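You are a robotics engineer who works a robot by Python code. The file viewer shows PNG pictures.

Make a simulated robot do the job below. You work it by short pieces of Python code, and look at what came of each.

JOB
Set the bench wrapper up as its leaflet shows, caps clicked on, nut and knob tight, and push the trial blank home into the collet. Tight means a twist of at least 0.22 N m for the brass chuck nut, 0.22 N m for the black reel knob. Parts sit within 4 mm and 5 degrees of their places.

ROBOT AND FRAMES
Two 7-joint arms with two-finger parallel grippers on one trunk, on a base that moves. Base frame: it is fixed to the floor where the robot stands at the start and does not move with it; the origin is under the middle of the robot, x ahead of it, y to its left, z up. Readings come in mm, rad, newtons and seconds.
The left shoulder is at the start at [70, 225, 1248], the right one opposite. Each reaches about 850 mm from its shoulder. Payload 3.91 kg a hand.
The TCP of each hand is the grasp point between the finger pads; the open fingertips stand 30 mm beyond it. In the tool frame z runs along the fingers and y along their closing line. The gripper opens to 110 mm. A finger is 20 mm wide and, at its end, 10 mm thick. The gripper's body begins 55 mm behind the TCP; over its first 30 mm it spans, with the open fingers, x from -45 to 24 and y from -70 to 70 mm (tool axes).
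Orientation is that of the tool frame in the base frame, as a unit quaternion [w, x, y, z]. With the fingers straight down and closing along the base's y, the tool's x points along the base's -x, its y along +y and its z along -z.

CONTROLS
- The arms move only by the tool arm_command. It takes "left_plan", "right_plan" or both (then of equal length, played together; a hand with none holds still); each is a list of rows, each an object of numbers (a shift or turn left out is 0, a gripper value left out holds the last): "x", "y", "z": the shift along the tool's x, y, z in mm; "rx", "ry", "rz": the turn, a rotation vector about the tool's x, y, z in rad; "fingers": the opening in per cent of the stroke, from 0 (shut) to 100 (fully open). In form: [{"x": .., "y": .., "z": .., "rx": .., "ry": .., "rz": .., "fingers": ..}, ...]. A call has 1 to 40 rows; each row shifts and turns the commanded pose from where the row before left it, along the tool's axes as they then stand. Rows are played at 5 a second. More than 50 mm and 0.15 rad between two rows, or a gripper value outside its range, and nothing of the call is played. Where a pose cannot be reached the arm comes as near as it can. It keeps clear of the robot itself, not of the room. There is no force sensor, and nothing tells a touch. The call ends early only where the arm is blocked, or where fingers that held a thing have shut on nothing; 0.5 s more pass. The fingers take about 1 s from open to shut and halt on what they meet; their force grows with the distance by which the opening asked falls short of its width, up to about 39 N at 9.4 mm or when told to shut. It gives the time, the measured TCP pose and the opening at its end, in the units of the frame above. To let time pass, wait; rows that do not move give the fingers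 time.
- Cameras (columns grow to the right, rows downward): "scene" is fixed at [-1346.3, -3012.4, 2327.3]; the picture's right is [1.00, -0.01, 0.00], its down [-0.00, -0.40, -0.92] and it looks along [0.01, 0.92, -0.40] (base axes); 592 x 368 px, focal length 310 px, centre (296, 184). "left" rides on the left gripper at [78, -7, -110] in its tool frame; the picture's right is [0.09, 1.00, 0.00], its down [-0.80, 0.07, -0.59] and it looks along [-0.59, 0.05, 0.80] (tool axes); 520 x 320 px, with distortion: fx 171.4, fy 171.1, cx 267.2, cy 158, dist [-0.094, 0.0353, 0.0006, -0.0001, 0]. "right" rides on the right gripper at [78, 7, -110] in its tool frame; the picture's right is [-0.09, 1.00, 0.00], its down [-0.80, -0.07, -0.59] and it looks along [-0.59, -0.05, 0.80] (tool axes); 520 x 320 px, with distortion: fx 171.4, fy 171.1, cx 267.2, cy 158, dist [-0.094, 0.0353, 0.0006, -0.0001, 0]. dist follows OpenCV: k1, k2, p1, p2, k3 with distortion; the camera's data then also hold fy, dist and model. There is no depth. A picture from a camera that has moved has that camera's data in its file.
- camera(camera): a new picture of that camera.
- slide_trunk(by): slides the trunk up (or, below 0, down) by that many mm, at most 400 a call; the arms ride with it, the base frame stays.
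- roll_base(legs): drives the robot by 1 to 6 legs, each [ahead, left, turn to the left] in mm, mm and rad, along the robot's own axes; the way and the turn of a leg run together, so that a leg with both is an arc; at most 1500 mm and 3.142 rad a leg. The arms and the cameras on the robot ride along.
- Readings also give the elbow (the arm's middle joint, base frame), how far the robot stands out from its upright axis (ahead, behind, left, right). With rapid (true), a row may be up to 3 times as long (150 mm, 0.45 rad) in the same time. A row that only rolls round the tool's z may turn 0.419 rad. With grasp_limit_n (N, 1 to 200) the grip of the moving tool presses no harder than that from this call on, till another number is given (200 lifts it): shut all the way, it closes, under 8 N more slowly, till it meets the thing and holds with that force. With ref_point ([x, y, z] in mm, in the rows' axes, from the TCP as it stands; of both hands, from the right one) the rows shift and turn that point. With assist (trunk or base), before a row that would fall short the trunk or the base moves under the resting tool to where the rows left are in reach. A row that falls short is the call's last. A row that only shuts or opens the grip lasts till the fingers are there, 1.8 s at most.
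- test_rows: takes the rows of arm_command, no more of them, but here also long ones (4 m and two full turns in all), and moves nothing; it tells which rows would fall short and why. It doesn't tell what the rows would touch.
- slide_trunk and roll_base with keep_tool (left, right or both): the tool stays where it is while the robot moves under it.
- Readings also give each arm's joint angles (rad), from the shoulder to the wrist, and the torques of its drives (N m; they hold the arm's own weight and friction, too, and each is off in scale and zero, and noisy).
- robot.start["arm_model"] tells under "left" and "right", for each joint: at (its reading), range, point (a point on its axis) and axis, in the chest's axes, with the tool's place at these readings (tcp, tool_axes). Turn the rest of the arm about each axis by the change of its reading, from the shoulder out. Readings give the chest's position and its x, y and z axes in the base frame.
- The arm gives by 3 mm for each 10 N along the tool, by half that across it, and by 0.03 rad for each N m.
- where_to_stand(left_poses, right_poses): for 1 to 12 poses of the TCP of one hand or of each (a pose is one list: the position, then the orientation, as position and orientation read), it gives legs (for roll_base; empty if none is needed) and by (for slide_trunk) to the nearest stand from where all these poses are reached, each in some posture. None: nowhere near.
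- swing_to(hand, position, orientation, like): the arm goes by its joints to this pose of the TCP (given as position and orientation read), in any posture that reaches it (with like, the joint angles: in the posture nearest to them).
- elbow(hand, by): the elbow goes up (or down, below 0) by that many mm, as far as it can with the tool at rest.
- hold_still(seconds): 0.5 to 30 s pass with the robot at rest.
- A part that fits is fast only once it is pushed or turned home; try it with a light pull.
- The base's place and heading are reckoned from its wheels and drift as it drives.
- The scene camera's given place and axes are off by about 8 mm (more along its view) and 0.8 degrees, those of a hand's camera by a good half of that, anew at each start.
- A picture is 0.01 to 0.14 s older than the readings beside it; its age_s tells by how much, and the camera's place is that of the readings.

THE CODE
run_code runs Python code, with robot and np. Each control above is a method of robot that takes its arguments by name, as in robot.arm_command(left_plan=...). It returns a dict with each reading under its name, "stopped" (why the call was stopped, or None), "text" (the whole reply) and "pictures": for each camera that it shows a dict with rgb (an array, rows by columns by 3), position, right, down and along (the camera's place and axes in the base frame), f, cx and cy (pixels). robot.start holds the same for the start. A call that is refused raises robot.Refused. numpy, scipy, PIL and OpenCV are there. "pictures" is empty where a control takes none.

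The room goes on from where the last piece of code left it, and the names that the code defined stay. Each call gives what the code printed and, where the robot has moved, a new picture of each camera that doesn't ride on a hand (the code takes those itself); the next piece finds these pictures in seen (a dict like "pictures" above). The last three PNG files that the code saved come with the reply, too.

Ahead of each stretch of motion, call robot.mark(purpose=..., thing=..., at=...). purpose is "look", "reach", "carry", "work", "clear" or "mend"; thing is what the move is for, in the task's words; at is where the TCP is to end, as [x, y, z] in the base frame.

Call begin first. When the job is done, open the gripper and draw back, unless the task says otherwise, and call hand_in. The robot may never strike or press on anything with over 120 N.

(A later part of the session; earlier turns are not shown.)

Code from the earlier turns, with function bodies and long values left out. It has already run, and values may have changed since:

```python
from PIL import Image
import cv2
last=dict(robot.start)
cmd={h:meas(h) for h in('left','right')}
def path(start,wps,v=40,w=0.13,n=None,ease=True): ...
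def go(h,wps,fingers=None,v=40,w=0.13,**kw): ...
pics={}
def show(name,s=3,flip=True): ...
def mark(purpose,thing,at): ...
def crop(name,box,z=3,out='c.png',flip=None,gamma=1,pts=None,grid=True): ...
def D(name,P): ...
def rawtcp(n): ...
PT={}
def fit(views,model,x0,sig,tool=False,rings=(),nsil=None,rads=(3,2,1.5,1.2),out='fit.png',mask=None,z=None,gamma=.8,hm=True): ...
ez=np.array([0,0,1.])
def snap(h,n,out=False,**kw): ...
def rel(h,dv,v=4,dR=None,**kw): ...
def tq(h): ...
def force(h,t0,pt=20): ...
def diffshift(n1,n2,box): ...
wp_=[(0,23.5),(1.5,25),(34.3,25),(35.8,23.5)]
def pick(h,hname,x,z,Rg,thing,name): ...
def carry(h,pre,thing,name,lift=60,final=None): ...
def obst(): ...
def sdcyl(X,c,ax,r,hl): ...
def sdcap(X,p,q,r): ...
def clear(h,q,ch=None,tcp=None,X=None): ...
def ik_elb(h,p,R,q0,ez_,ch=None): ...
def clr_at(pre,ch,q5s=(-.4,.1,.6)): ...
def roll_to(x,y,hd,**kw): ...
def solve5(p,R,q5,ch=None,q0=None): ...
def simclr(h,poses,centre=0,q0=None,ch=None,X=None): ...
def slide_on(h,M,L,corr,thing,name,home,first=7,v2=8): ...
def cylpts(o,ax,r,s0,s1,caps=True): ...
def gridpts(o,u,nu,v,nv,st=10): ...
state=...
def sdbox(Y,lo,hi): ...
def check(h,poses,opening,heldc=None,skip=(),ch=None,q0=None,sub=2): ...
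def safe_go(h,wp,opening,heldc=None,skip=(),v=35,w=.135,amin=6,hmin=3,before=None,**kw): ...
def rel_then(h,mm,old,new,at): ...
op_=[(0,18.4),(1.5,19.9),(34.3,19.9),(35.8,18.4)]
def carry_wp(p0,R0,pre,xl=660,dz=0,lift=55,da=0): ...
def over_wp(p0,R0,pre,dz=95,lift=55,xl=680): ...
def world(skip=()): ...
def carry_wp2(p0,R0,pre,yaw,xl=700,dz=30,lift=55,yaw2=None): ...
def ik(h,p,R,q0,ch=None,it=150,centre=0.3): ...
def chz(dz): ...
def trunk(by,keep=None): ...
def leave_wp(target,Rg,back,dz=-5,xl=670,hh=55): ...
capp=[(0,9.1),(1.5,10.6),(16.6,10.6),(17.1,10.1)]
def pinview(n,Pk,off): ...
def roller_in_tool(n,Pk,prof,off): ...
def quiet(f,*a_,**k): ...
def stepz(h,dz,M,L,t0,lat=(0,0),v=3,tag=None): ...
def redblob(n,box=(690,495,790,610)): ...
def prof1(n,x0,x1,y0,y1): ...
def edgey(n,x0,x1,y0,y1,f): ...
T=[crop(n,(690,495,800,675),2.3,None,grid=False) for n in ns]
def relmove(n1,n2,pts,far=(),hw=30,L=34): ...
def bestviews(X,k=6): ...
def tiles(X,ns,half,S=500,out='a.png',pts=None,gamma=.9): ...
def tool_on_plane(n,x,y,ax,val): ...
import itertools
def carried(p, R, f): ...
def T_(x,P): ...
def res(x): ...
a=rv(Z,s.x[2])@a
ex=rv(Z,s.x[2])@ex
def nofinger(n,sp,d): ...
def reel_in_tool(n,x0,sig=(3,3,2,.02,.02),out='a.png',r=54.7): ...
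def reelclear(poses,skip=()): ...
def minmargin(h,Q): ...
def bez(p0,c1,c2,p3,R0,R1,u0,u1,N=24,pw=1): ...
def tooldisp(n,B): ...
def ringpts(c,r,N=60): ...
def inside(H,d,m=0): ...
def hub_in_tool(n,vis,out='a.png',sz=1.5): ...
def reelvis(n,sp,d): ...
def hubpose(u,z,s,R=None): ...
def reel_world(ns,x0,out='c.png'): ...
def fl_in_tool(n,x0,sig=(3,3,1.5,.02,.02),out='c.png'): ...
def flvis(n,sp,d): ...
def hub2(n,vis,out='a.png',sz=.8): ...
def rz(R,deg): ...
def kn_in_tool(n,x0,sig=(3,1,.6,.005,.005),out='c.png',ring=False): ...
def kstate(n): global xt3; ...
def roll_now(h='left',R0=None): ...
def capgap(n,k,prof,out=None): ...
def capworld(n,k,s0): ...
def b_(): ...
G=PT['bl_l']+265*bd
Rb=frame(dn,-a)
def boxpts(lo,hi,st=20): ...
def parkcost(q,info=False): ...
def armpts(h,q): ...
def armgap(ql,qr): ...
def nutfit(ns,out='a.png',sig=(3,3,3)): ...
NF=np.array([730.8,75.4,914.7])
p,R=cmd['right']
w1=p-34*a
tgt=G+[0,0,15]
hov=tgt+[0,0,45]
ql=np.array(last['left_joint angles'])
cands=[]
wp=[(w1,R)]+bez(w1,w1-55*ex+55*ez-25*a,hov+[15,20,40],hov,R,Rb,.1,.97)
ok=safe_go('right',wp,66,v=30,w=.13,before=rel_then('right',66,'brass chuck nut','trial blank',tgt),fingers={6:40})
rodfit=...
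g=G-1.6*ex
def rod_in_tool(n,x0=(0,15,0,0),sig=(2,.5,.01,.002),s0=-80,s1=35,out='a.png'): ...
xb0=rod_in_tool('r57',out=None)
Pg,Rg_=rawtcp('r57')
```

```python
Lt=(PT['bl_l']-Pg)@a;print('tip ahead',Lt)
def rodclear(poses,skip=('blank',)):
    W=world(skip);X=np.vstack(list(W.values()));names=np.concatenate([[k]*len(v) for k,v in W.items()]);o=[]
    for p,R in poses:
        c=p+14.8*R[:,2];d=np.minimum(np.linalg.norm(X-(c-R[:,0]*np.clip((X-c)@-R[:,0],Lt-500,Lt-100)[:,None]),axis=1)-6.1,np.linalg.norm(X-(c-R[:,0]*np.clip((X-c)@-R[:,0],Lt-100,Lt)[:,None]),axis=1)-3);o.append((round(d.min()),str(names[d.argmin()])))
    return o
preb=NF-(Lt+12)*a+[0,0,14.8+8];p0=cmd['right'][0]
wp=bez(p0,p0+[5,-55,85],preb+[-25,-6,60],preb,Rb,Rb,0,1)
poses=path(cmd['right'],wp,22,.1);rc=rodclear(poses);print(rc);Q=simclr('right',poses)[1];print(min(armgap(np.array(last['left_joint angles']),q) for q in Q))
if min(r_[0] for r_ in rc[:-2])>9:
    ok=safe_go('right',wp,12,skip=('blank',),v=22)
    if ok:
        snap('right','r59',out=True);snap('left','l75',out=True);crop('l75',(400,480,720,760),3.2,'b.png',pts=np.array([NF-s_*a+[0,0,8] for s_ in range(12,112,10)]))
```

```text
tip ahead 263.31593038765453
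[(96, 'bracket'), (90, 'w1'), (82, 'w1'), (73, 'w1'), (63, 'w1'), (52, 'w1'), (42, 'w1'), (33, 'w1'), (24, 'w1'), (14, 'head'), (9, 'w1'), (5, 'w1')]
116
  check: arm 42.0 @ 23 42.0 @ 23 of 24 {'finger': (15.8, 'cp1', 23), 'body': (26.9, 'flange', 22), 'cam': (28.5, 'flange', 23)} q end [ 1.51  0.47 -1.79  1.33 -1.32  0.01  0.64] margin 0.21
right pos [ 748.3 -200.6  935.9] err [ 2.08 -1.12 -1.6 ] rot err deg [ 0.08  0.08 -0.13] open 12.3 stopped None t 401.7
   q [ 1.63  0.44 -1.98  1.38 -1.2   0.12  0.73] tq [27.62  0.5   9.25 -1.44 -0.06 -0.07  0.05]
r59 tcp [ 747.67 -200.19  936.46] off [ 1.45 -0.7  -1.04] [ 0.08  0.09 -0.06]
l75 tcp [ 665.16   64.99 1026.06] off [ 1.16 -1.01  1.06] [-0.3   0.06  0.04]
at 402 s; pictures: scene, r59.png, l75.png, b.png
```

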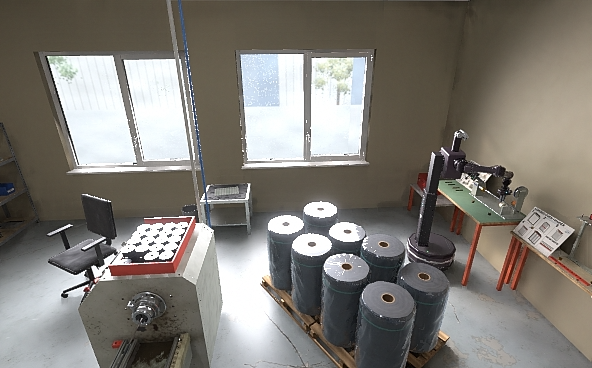

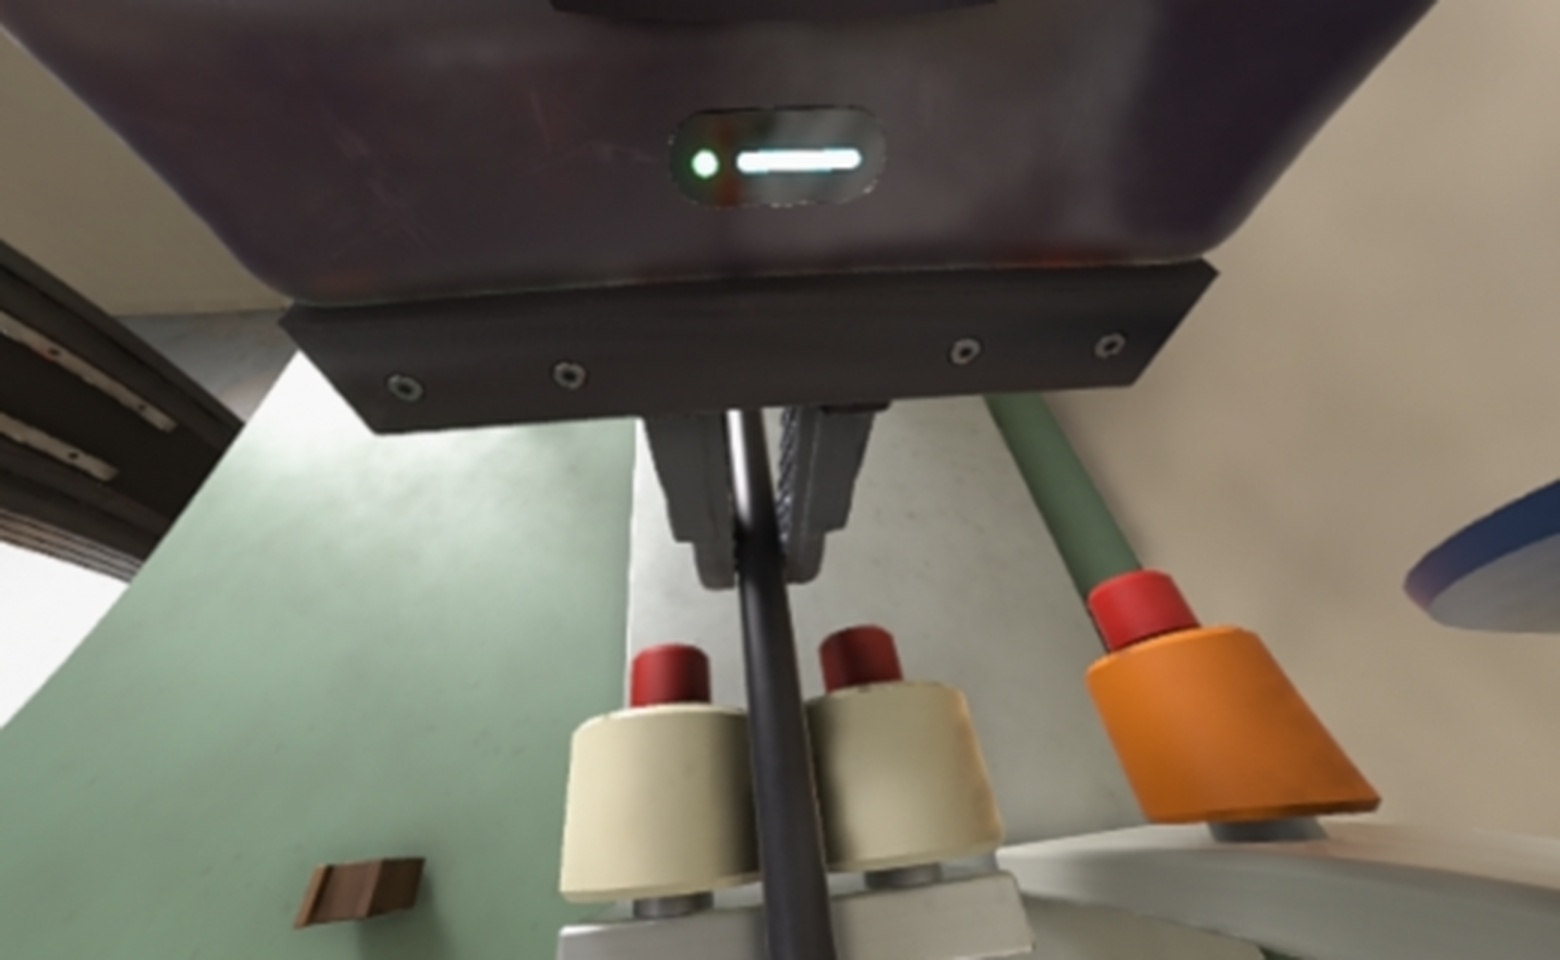

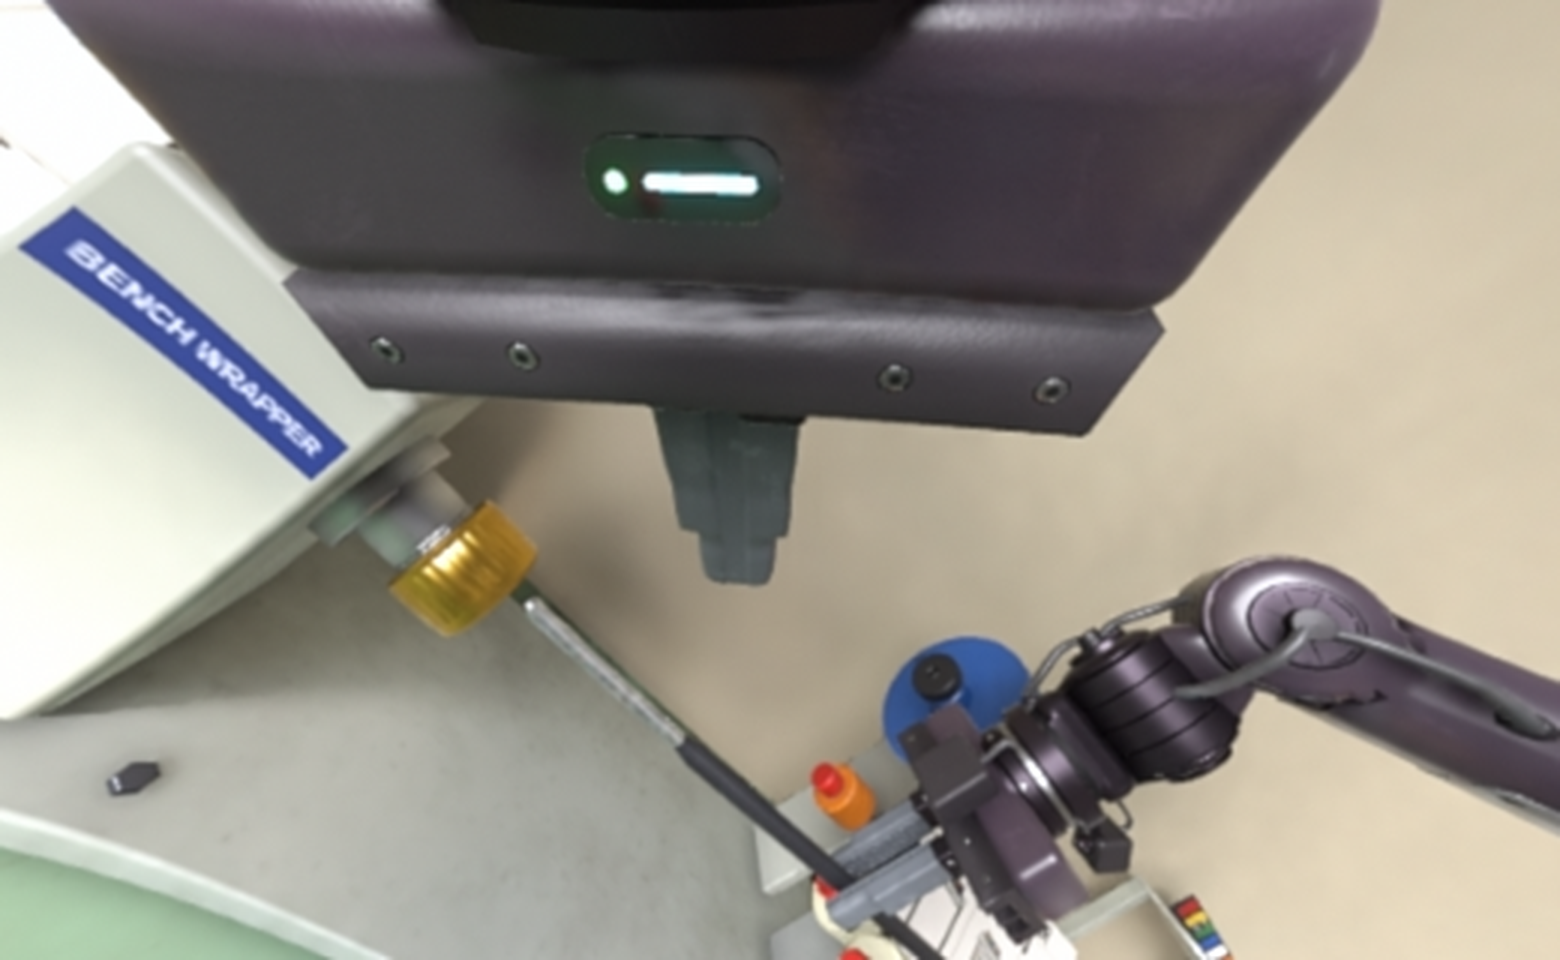

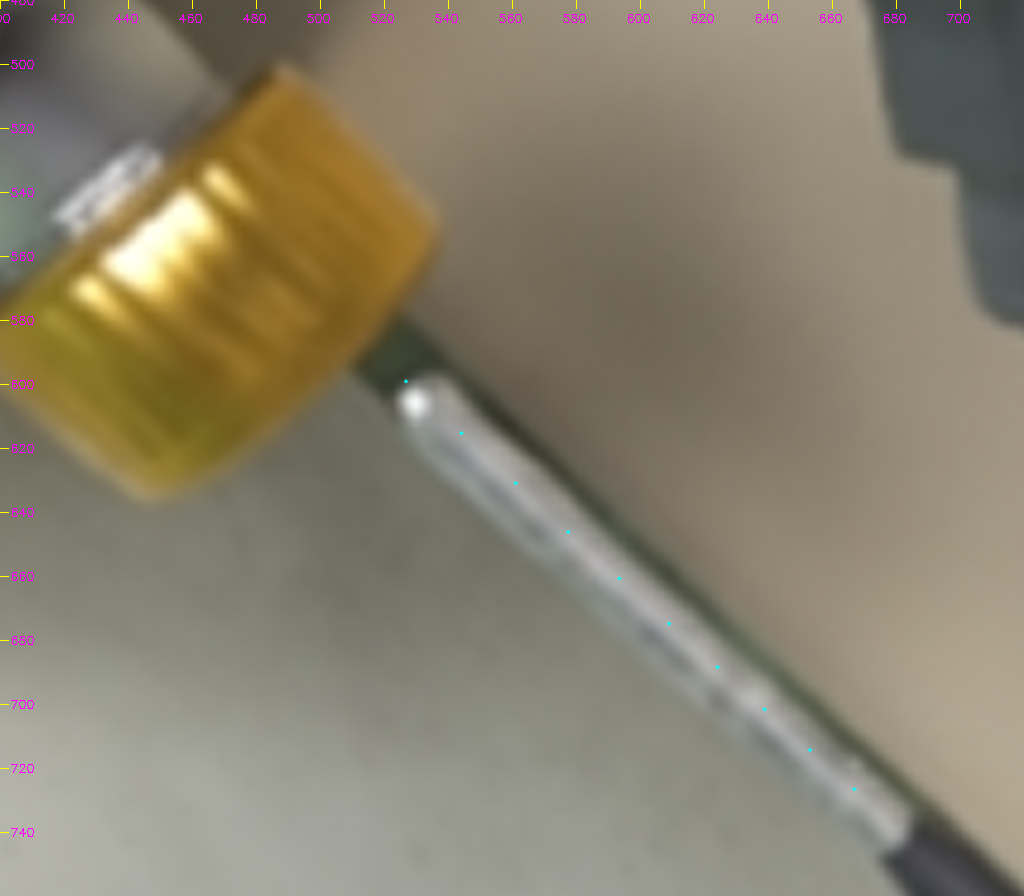

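```python
def side_caps(n,outs=(None,None,None)):
    Pn,Rn_=pics[n]['est'];rodh=D(n,cylpts(Pn+14.5*Rn_[:,2],Rn_[:,0],6.3,0,92,False));O={}
    for (k,pf),o_ in zip((('p1',wp_),('p2',wp_),('p3',op_)),outs):
        o=PT[k]-14.7*a
        x=quiet(fit,[n],lambda y:(o+y[0]*ex+y[1]*ez+y[2]*a,-a,pf),[0,0,0],[3,1,3],rads=(5,3,2,1.5,1),out=None,mask=lambda n,sp,d:nofinger(n,sp,d)&~inside(rodh,d,-5))
        o=o+x[0]*ex+x[1]*ez+x[2]*a;rh=D(n,cylpts(o,-a,pf[1][1],0,35.8,False))
        y=quiet(fit,[n],lambda y:(o+y[0]*a+y[1]*ex+(y[2]+.3)*ez,-a,capp),[20,0,0],[3,.5,.1],rads=(4,3,2,1.5,1),out=o_,mask=lambda n,sp,d:~inside(rh,d,-4)&(sp[:,0]<2))
        print(k,'roller face',o,'cap top from roller %.2f'%y[0],'along a %.2f'%((o+y[0]*a-NF)@a),y[1:]);O[k]=o
    return O
O=side_caps('r59',('a.png','b.png','c.png'))
xb=rodfit(['r59'],rawtcp('r59')[0]-[0,0,14.6],a,-90,35,6.1,out=None,sig=(3,.3,.01,.002,.2))
c=rawtcp('r59')[0]-[0,0,14.6]+xb[0]*ex+xb[1]*ez;d=a+xb[2]*ex+xb[3]*ez
mid=(O['p1']+O['p2'])/2;print('rod minus roller mid (ex,z)',(c+d*((mid-18*a-c)@a)-mid)@ex,c[2]-mid[2],'spacing',(O['p2']-O['p1'])@ex,(O['p2']-O['p1'])@a,'mid minus axis',(mid-NF)@ex,'tip minus nut',(c+d*Lt-NF)@ex,(c+d*Lt-NF)[2])
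def tipview(n,nr,out=None):
    Nn=quiet(nutfit,[n],None,(.3,3,3));cam=np.array(pics[n]['position']);v=Nn-cam;v-=a*(v@a);v/=np.linalg.norm(v);w=np.cross(v,a);w*=np.sign(w[2])
    P,R=rawtcp(nr);tip=P+14.6*R[:,2]-Lt*R[:,0];g0=(Nn-tip)@a;w0=(tip-Nn)@w;v0=(tip-Nn)@v
    x=quiet(fit,[n],lambda x:(Nn-g0*a+x[0]*w+v0*v,-a+x[1]*w,[(max(2,8-g0),3),(95,3),(115,6.05),(215,6.05)]),[w0,0],[3,.02],rads=(2,1.5,1),out=out,mask=lambda n,sp,d:(sp[:,1]>0)&(sp[:,0]!=1))
    print('w',w,'gap(kin) %.1f'%g0,'tip w seen %.1f'%x[0],'kin w %.1f v %.1f'%(w0,v0),'slope deg %.2f'%np.degrees(x[1]));return x
tipview('l75','r59')
```

```text
p1 roller face [ 723.21 -245.05  898.25] cap top from roller 19.09 along a -300.43 [-0.13  0.01]
p2 roller face [ 775.6  -241.82  897.93] cap top from roller 19.07 along a -300.16 [0.33 0.01]
p3 roller face [ 851.87 -237.16  914.39] cap top from roller 19.56 along a -299.28 [-0.35  0.02]
fit [-0.2   0.01  0.   -0.    6.27] sd [0.1  0.3  0.   0.   0.05] rms px 0.41
yaw, pitch deg [ 0.02 -0.02]
rod minus roller mid (ex,z) 0.4655818256749466 23.77313663841153 spacing 52.49160487741123 0.289882699214152 mid minus axis 0.7212935003843343 tip minus nut 1.2801815884417904 7.09266283087868
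w [0.56 0.03 0.83] gap(kin) 11.2 tip w seen 8.7 kin w 7.3 v -3.0 slope deg -1.01
at 402 s; pictures: a.png, b.png, c.png
```

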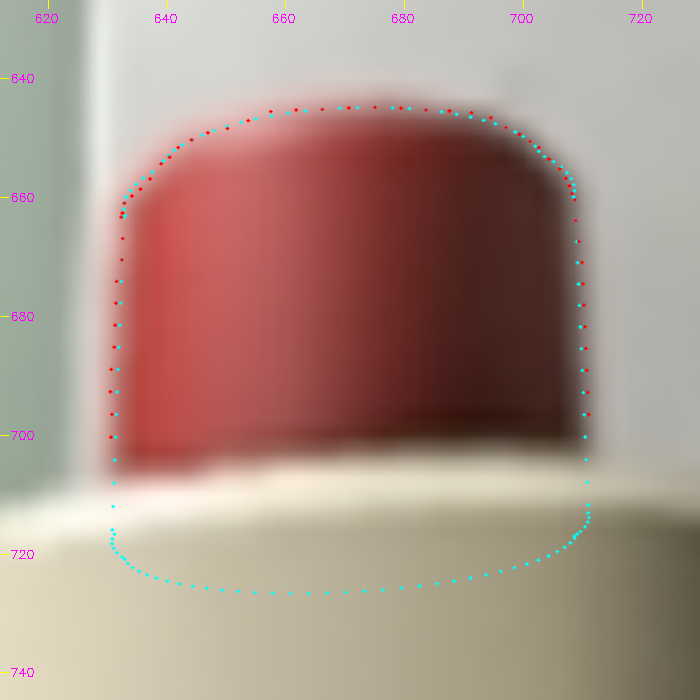

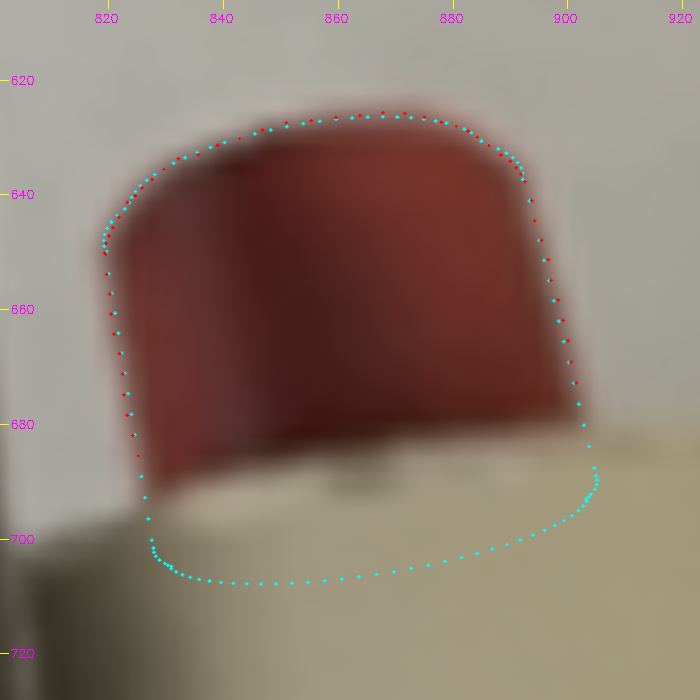

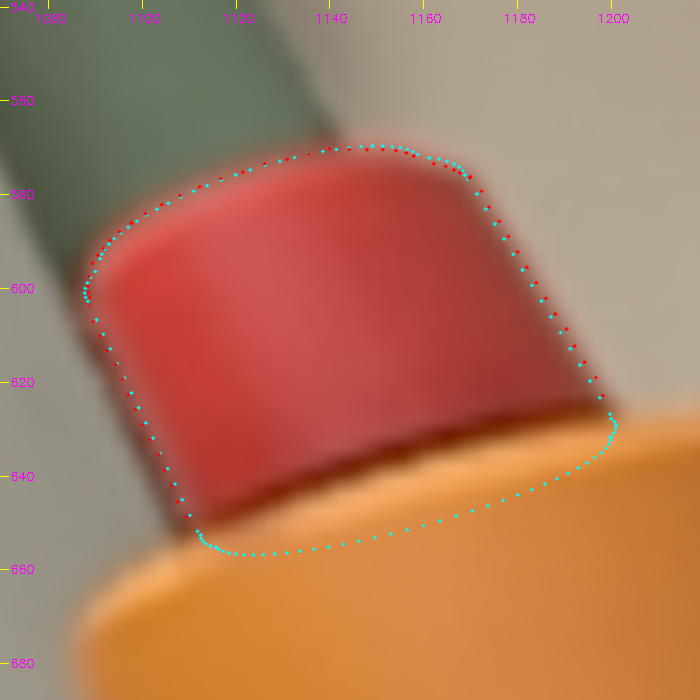

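```python
p,R=cmd['right'];t0=tq('right')
go('right',[(p-.5*ex-4.5*ez+3*a,R),(p-.7*ex-6.6*ez+7*a,R)],v=3.5);force('right',t0)
snap('right','r60');snap('left','l76');tipview('l76','r60')
def tipkin(n):
    P,R=rawtcp(n);tip=P+14.6*R[:,2]-Lt*R[:,0]-NF;g_=P+14.6*R[:,2]-NF;print('tip (ex,a,z)',np.array([tip@ex,tip@a,tip[2]]),'grip (ex,z)',np.array([g_@ex,g_[2]]),'cmd a %.1f'%((cmd['right'][0]-NF)@a+Lt));return tip
tipkin('r60')
Nn=quiet(nutfit,['l76'],None,(.3,3,3));w_=np.array([.56,.03,.83])
crop('l76',(400,480,720,760),3.2,'b.png',pts=np.array([Nn-s_*a+sg*3*w_ for s_ in range(5,112,10) for sg in(1,-1)]))
O=side_caps('r60');xb=rodfit(['r60'],rawtcp('r60')[0]-[0,0,14.6],a,-90,35,6.1,out=None,sig=(3,.3,.01,.002,.2))
c=rawtcp('r60')[0]-[0,0,14.6]+xb[0]*ex+xb[1]*ez;d=a+xb[2]*ex;mid=(O['p1']+O['p2'])/2;print('rod minus roller mid (ex,z)',(c+d*((mid-18*a-c)@a)-mid)@ex,c[2]-mid[2])
```

```text
right pos [ 746.9 -192.   931.6] err [1.77 0.53 0.7 ] rot err deg [-0.24 -0.09  0.11] open 12.3 stopped None t 403.0
   q [ 1.62  0.43 -1.97  1.38 -1.2   0.11  0.74] tq [26.21 -0.12  8.54 -0.83 -0.28  0.27  0.07]
   force by hand (ex,a,z) [-1.64  0.67 -1.77] dtq7 0.02
r60 tcp [ 746.79 -191.88  931.87] off [1.67 0.66 0.97] [-0.18 -0.1   0.11]
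l76 tcp [ 665.66   65.1  1025.79] off [ 1.66 -0.9   0.79] [-0.31  0.07  0.05]
w [0.56 0.03 0.83] gap(kin) 2.8 tip w seen 3.3 kin w 1.9 v -0.6 slope deg -0.85
tip (ex,a,z) [ 0.53 -4.49  1.73] grip (ex,z) [1.02 2.57] cmd a -5.0
p1 roller face [ 723.96 -244.38  898.27] cap top from roller 18.95 along a -299.95 [-0.05  0.02]
p2 roller face [ 776.35 -241.3   898.1 ] cap top from roller 19.02 along a -299.73 [0.5  0.01]
p3 roller face [ 852.64 -236.66  914.96] cap top from roller 19.34 along a -299.06 [-0.64  0.04]
fit [-0.01  0.    0.   -0.    6.14] sd [0.09 0.3  0.   0.   0.04] rms px 0.25
yaw, pitch deg [ 0.2 -0. ]
rod minus roller mid (ex,z) -0.7463622318031398 19.089471545622928
at 403 s; pictures: scene, b.png
```

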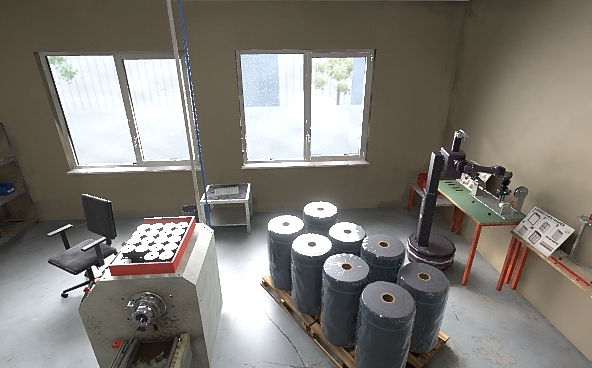

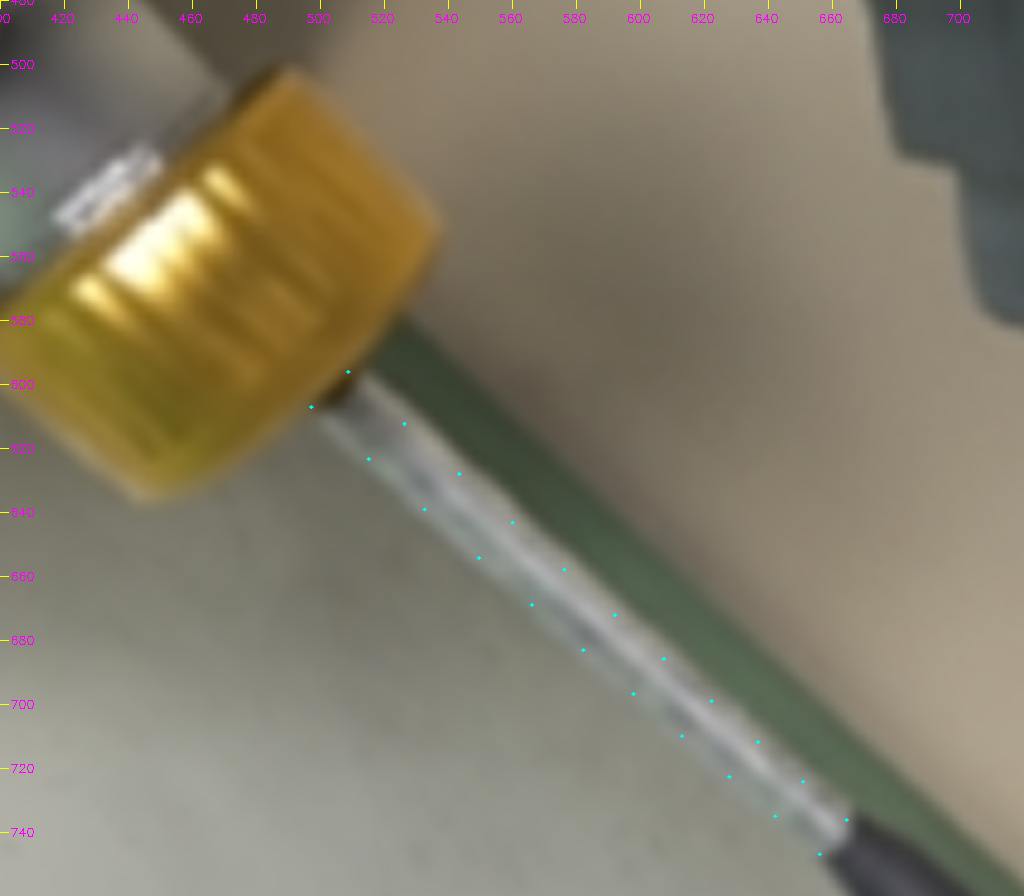

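```python
p,R=cmd['right'];t0=tq('right');mark('work','trial blank',p+45*a)
go('right',[(p-1.4*ez-.2*ex+2*a,R),(p-1.6*ez-.2*ex+16*a,R)],v=3);F=force('right',t0)
snap('right','r61');snap('left','l77');tipkin('r61')
Nn=quiet(nutfit,['l77'],None,(.3,3,3))
crop('l77',(400,480,720,760),3.2,'b.png',pts=np.array([Nn-s_*a+sg*3*w_ for s_ in range(10,112,10) for sg in(1,-1)]))
```

```text
right pos [ 744.9 -175.9  930.1] err [0.87 0.67 0.8 ] rot err deg [-0.16 -0.17  0.11] open 12.3 stopped None t 404.7
   q [ 1.61  0.39 -1.96  1.38 -1.2   0.1   0.77] tq [23.78 -0.93  8.28 -0.08 -0.43  0.5   0.1 ]
   force by hand (ex,a,z) [-1.25  0.72 -2.58] dtq7 0.03
r61 tcp [ 744.37 -176.15  929.5 ] off [0.34 0.42 0.2 ] [-0.12 -0.2   0.13]
l77 tcp [ 665.91   65.9  1025.73] off [ 1.91 -0.1   0.73] [-0.3   0.17  0.05]
tip (ex,a,z) [-1.09 11.37 -0.42] grip (ex,z) [-0.49  0.2 ] cmd a 11.0
at 405 s; pictures: scene, b.png
```

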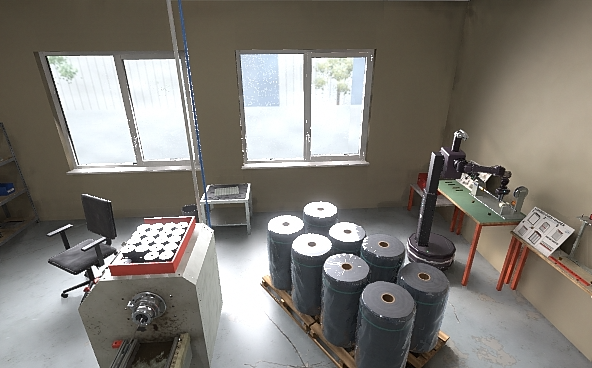

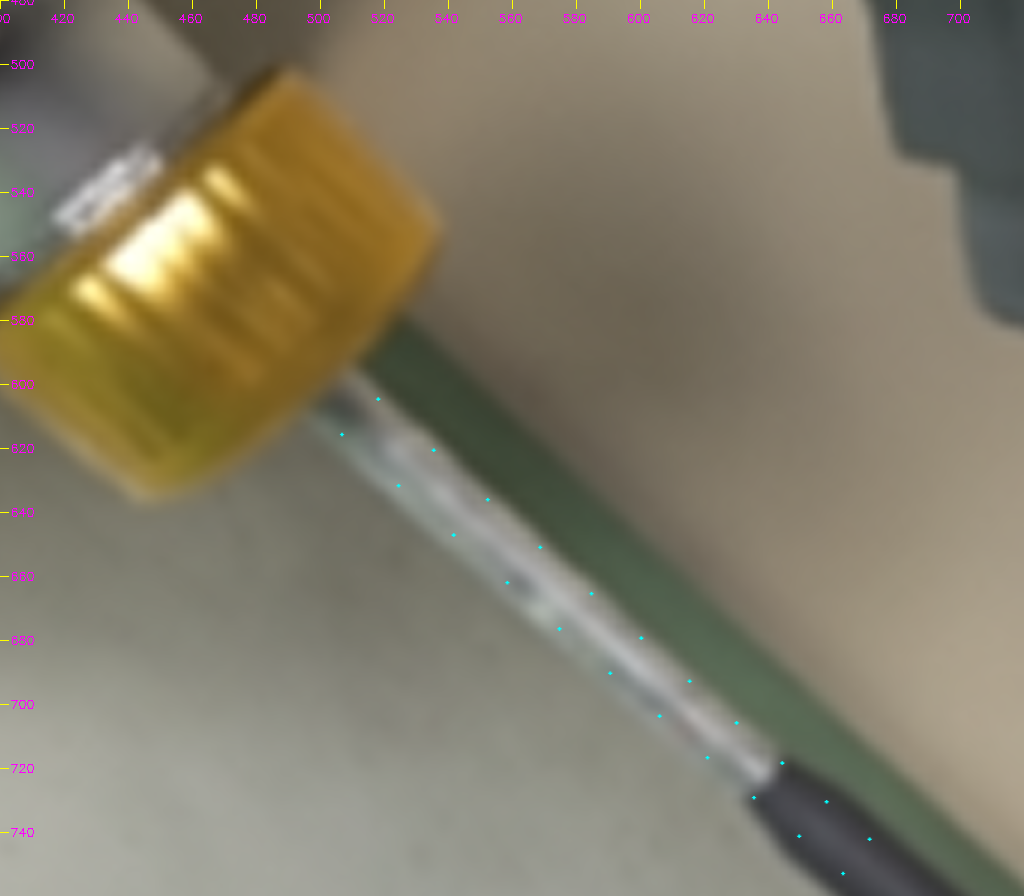

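```python
t0=tq('right')
rel('right',14*a+.3*ex,v=4);F=force('right',t0)
snap('right','r62',n=8);snap('left','l78');tipkin('r62');print(pics['r62']['position'])
O=side_caps('r61');O=side_caps('r62')
T=[]
for k in('p1','p2','p3'):
    # rectified view on the plane through the pin's axis, square to the line of sight
    cam=np.array(pics['r62']['position']);v=O[k]-cam;v-=a*(v@a);v/=np.linalg.norm(v);w=np.cross(v,a)
    S,W_=np.meshgrid(np.linspace(25,-8,660),np.linspace(-13,13,520),indexing='ij');d=D('r62',(O[k]+S.reshape(-1,1)*a+W_.reshape(-1,1)*w))/3-.5
    im=cv2.remap(np.ascontiguousarray(pics['r62']['rgb'][::-1,::-1].astype(np.float32)),d[:,0].reshape(S.shape).astype(np.float32),d[:,1].reshape(S.shape).astype(np.float32),cv2.INTER_CUBIC)
    im=(255*(np.clip(im,0,255)/255)**.7).astype(np.uint8)
    for s_ in(0,2,19):y=int((25-s_)*20);im[y,::8]=(0,255,255)
    T.append(im)
Image.fromarray(np.hstack(T)).save('a.png');show('r62')
```

```text
right pos [ 744.4 -163.6  928.5] err [ 0.85 -1.02 -0.8 ] rot err deg [-0.08 -0.08  0.28] open 12.3 stopped None t 405.9
   q [ 1.6   0.37 -1.95  1.37 -1.21  0.09  0.79] tq [24.32 -0.37  8.72 -0.79 -0.24  0.43  0.12]
   force by hand (ex,a,z) [0.88 0.01 0.79] dtq7 0.02
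Traceback (most recent call last):
  File "code177", line 3, in <module>
    snap('right','r62',n=8);snap('left','l78');tipkin('r62');print(pics['r62']['position'])
    ~~~~^^^^^^^^^^^^^^^^^^^
TypeError: snap() got multiple values for argument 'n'
at 406 s; pictures: scene
```

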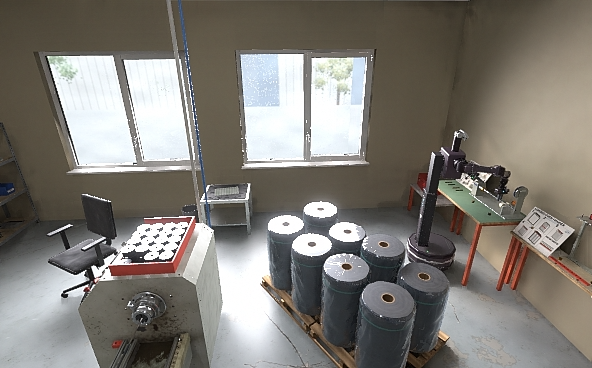

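```python
snap('right','r62');snap('left','l78');tipkin('r62');print(pics['r62']['position'])
O=side_caps('r61');O=side_caps('r62')
def gapview(n,O):
    T=[]
    for k in('p1','p2','p3'):
        cam=np.array(pics[n]['position']);v=O[k]-cam;print(k,'camera s %.1f'%(-v@a),end='; ');v-=a*(v@a);v/=np.linalg.norm(v);w=np.cross(v,a)
        S,W_=np.meshgrid(np.linspace(25,-8,660),np.linspace(-13,13,520),indexing='ij');d=D(n,(O[k]+S.reshape(-1,1)*a+W_.reshape(-1,1)*w))/3-.5
        im=cv2.remap(np.ascontiguousarray(pics[n]['rgb'][::-1,::-1].astype(np.float32)),d[:,0].reshape(S.shape).astype(np.float32),d[:,1].reshape(S.shape).astype(np.float32),cv2.INTER_CUBIC)
        im=(255*(np.clip(im,0,255)/255)**.7).astype(np.uint8)
        for s_ in(0,2,19):y=int((25-s_)*20);im[y,::8]=(0,255,255)
        T.append(im)
    Image.fromarray(np.hstack(T)).save('a.png')
gapview('r62',O);show('r62')
```

```text
r62 tcp [ 745.1  -162.94  929.2 ] off [ 1.56 -0.36 -0.1 ] [-0.08 -0.1   0.23]
l78 tcp [ 665.61   66.2  1025.83] off [1.61 0.2  0.83] [-0.3   0.17  0.05]
tip (ex,a,z) [-0.1  24.53 -0.49] grip (ex,z) [ 0.96 -0.1 ] cmd a 25.0
[ 742.77 -235.54 1036.35]
p1 roller face [ 722.14 -243.4   898.19] cap top from roller 17.72 along a -300.09 [-0.1   0.01]
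p2 roller face [ 773.9  -241.31  898.04] cap top from roller 18.65 along a -299.97 [0.69 0.01]
p3 roller face [ 851.02 -236.84  913.12] cap top from roller 19.39 along a -299.10 [-0.53  0.14]
p1 roller face [ 723.64 -242.72  897.96] cap top from roller 17.68 along a -299.54 [-0.03  0.01]
p2 roller face [ 775.94 -242.49  898.15] cap top from roller 20.55 along a -299.37 [ 0.18 -0.  ]
p3 roller face [ 852.18 -237.18  913.31] cap top from roller 20.25 along a -298.63 [-0.91 -0.  ]
p1 camera s 6.1; p2 camera s 8.8; p3 camera s 7.8;
at 406 s; pictures: a.png, r62.png
```

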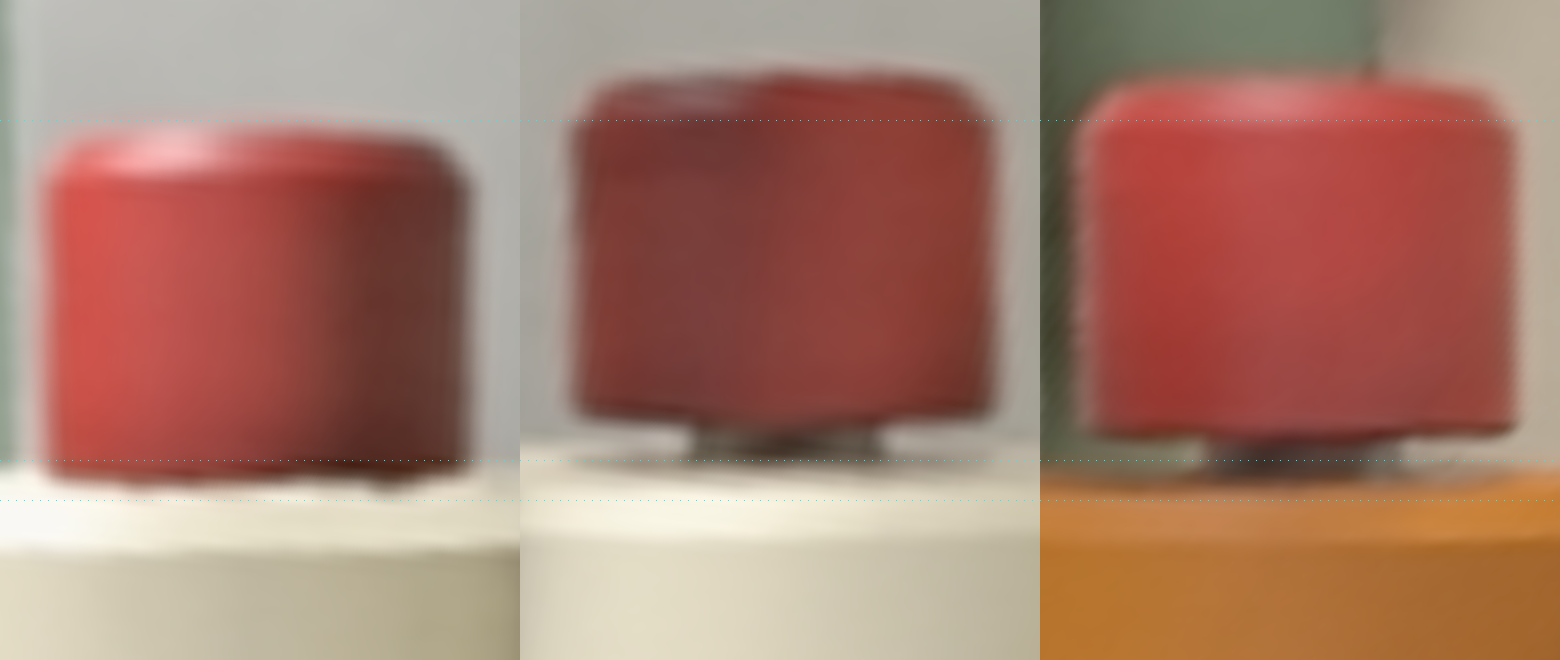

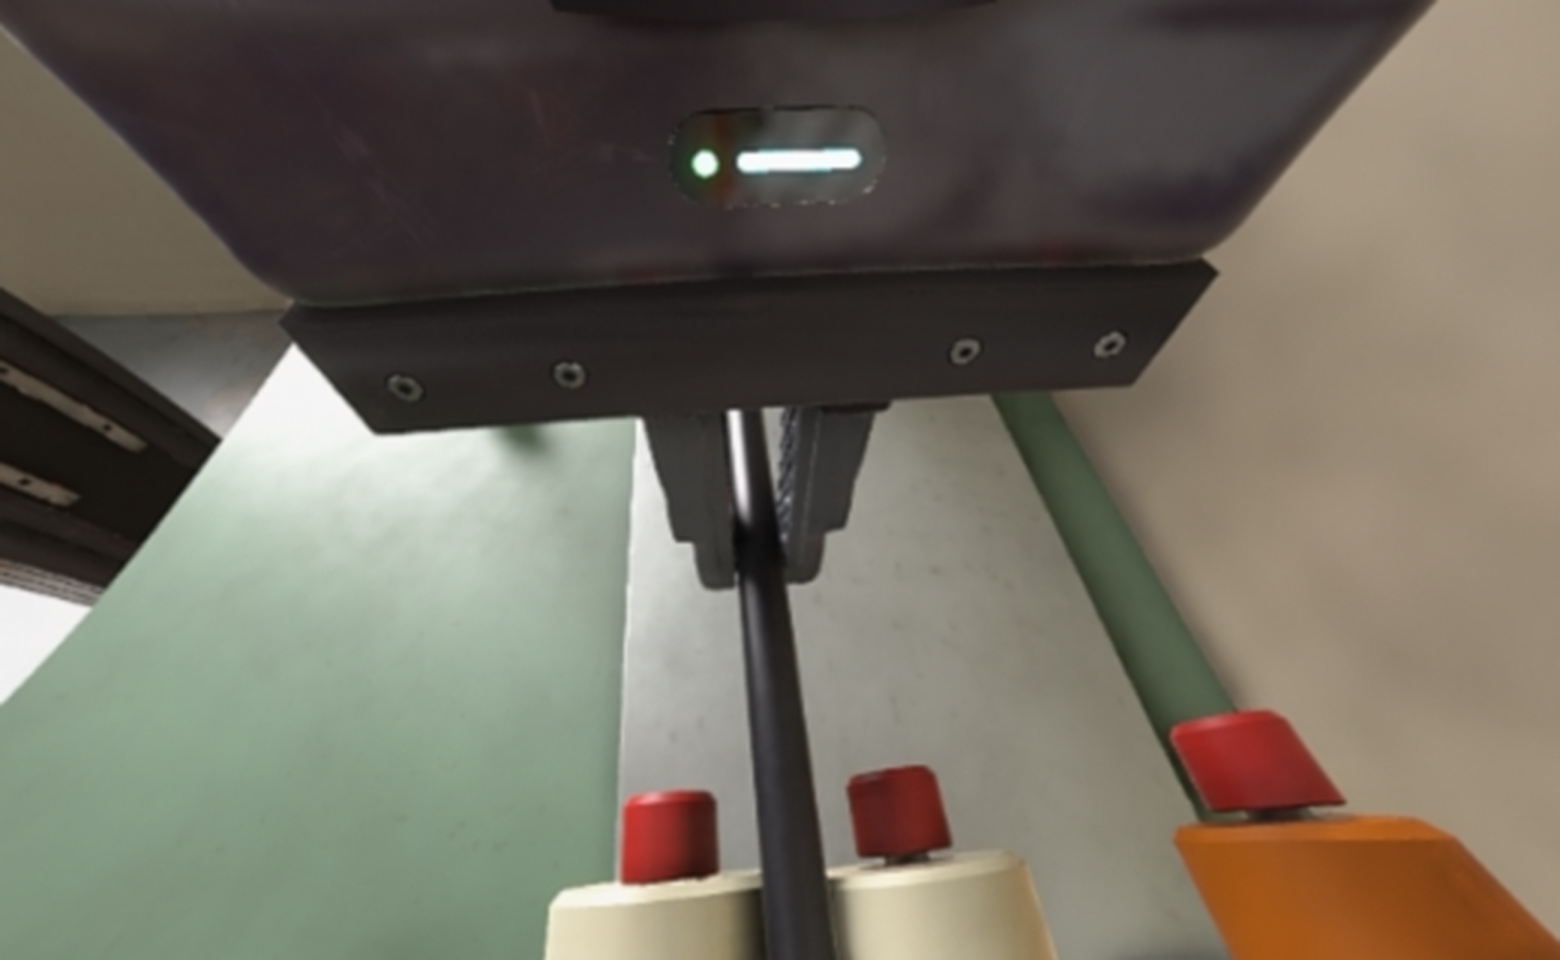

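```python
t0=tq('right');p,R=cmd['right']
go('right',[(p+3*a+1.0*ez+.3*ex,R),(p+15*a+1.0*ez+.3*ex,R)],v=4);F=force('right',t0)
snap('right','r63');tp=tipkin('r63');i=64
while F@a<4 and tp@a<62:
    rel('right',8*a,v=4);F=force('right',t0);snap('right','r%d'%i);tp=tipkin('r%d'%i);i+=1
rn='r%d'%(i-1);snap('left','l79',out=True);show(rn)
```

```text
right pos [ 743.2 -147.2  931.5] err [0.19 0.38 1.2 ] rot err deg [-0.4  -0.09 -0.05] open 12.3 stopped None t 407.3
   q [ 1.6   0.34 -1.94  1.37 -1.22  0.09  0.82] tq [25.87 -1.03  8.89 -0.09 -0.4   0.42  0.19]
   force by hand (ex,a,z) [-0.59 -0.2   2.46] dtq7 0.07
r63 tcp [ 742.99 -146.13  931.23] off [-0.01  1.46  0.93] [-0.28 -0.01  0.01]
tip (ex,a,z) [-0.28 41.38  0.63] grip (ex,z) [-0.23  1.94] cmd a 40.0
right pos [ 742.8 -138.1  930.3] err [0.24 1.49 0.  ] rot err deg [-0.08 -0.08  0.11] open 12.3 stopped None t 408.3
   q [ 1.59  0.32 -1.93  1.36 -1.22  0.09  0.84] tq [25.45 -0.8   9.17 -1.53 -0.15  0.29  0.09]
   force by hand (ex,a,z) [ 0.8  -0.25  1.67] dtq7 -0.03
r64 tcp [ 742.86 -138.16  930.5 ] off [0.3  1.43 0.2 ] [-0.11 -0.08  0.1 ]
tip (ex,a,z) [-0.38 49.38  0.65] grip (ex,z) [0.1 1.2] cmd a 48.0
right pos [ 743.3 -130.3  931.7] err [1.19 1.31 1.4 ] rot err deg [-0.16 -0.17  0.11] open 12.3 stopped None t 409.2
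   q [ 1.59  0.3  -1.93  1.36 -1.23  0.08  0.85] tq [24.57 -1.57  8.99 -0.5   0.01  0.44  0.14]
   force by hand (ex,a,z) [ 0.43  0.87 -0.04] dtq7 0.02
r65 tcp [ 743.08 -129.89  931.86] off [0.97 1.71 1.56] [-0.14 -0.11  0.08]
tip (ex,a,z) [ 0.41 57.62  1.87] grip (ex,z) [0.79 2.56] cmd a 56.0
right pos [ 742.3 -129.4  930.6] err [ 0.64 -5.78  0.3 ] rot err deg [-0.32 -0.01 -0.13] open 12.3 stopped None t 410.1
   q [ 1.59  0.29 -1.93  1.35 -1.23  0.08  0.85] tq [22.9  -8.99 12.32  2.21  2.17  1.41  0.33]
   force by hand (ex,a,z) [ 1.5  10.47 -1.75] dtq7 0.21
r66 tcp [ 743.04 -129.55  930.95] off [ 1.37 -5.93  0.65] [-0.31 -0.02 -0.09]
tip (ex,a,z) [ 1.18 57.92  0.23] grip (ex,z) [0.74 1.65] cmd a 64.0
l79 tcp [ 665.12   63.47 1027.01] off [ 1.12 -2.53  2.01] [-0.14 -0.01  0.04]
at 410 s; pictures: scene, l79.png, r66.png
```

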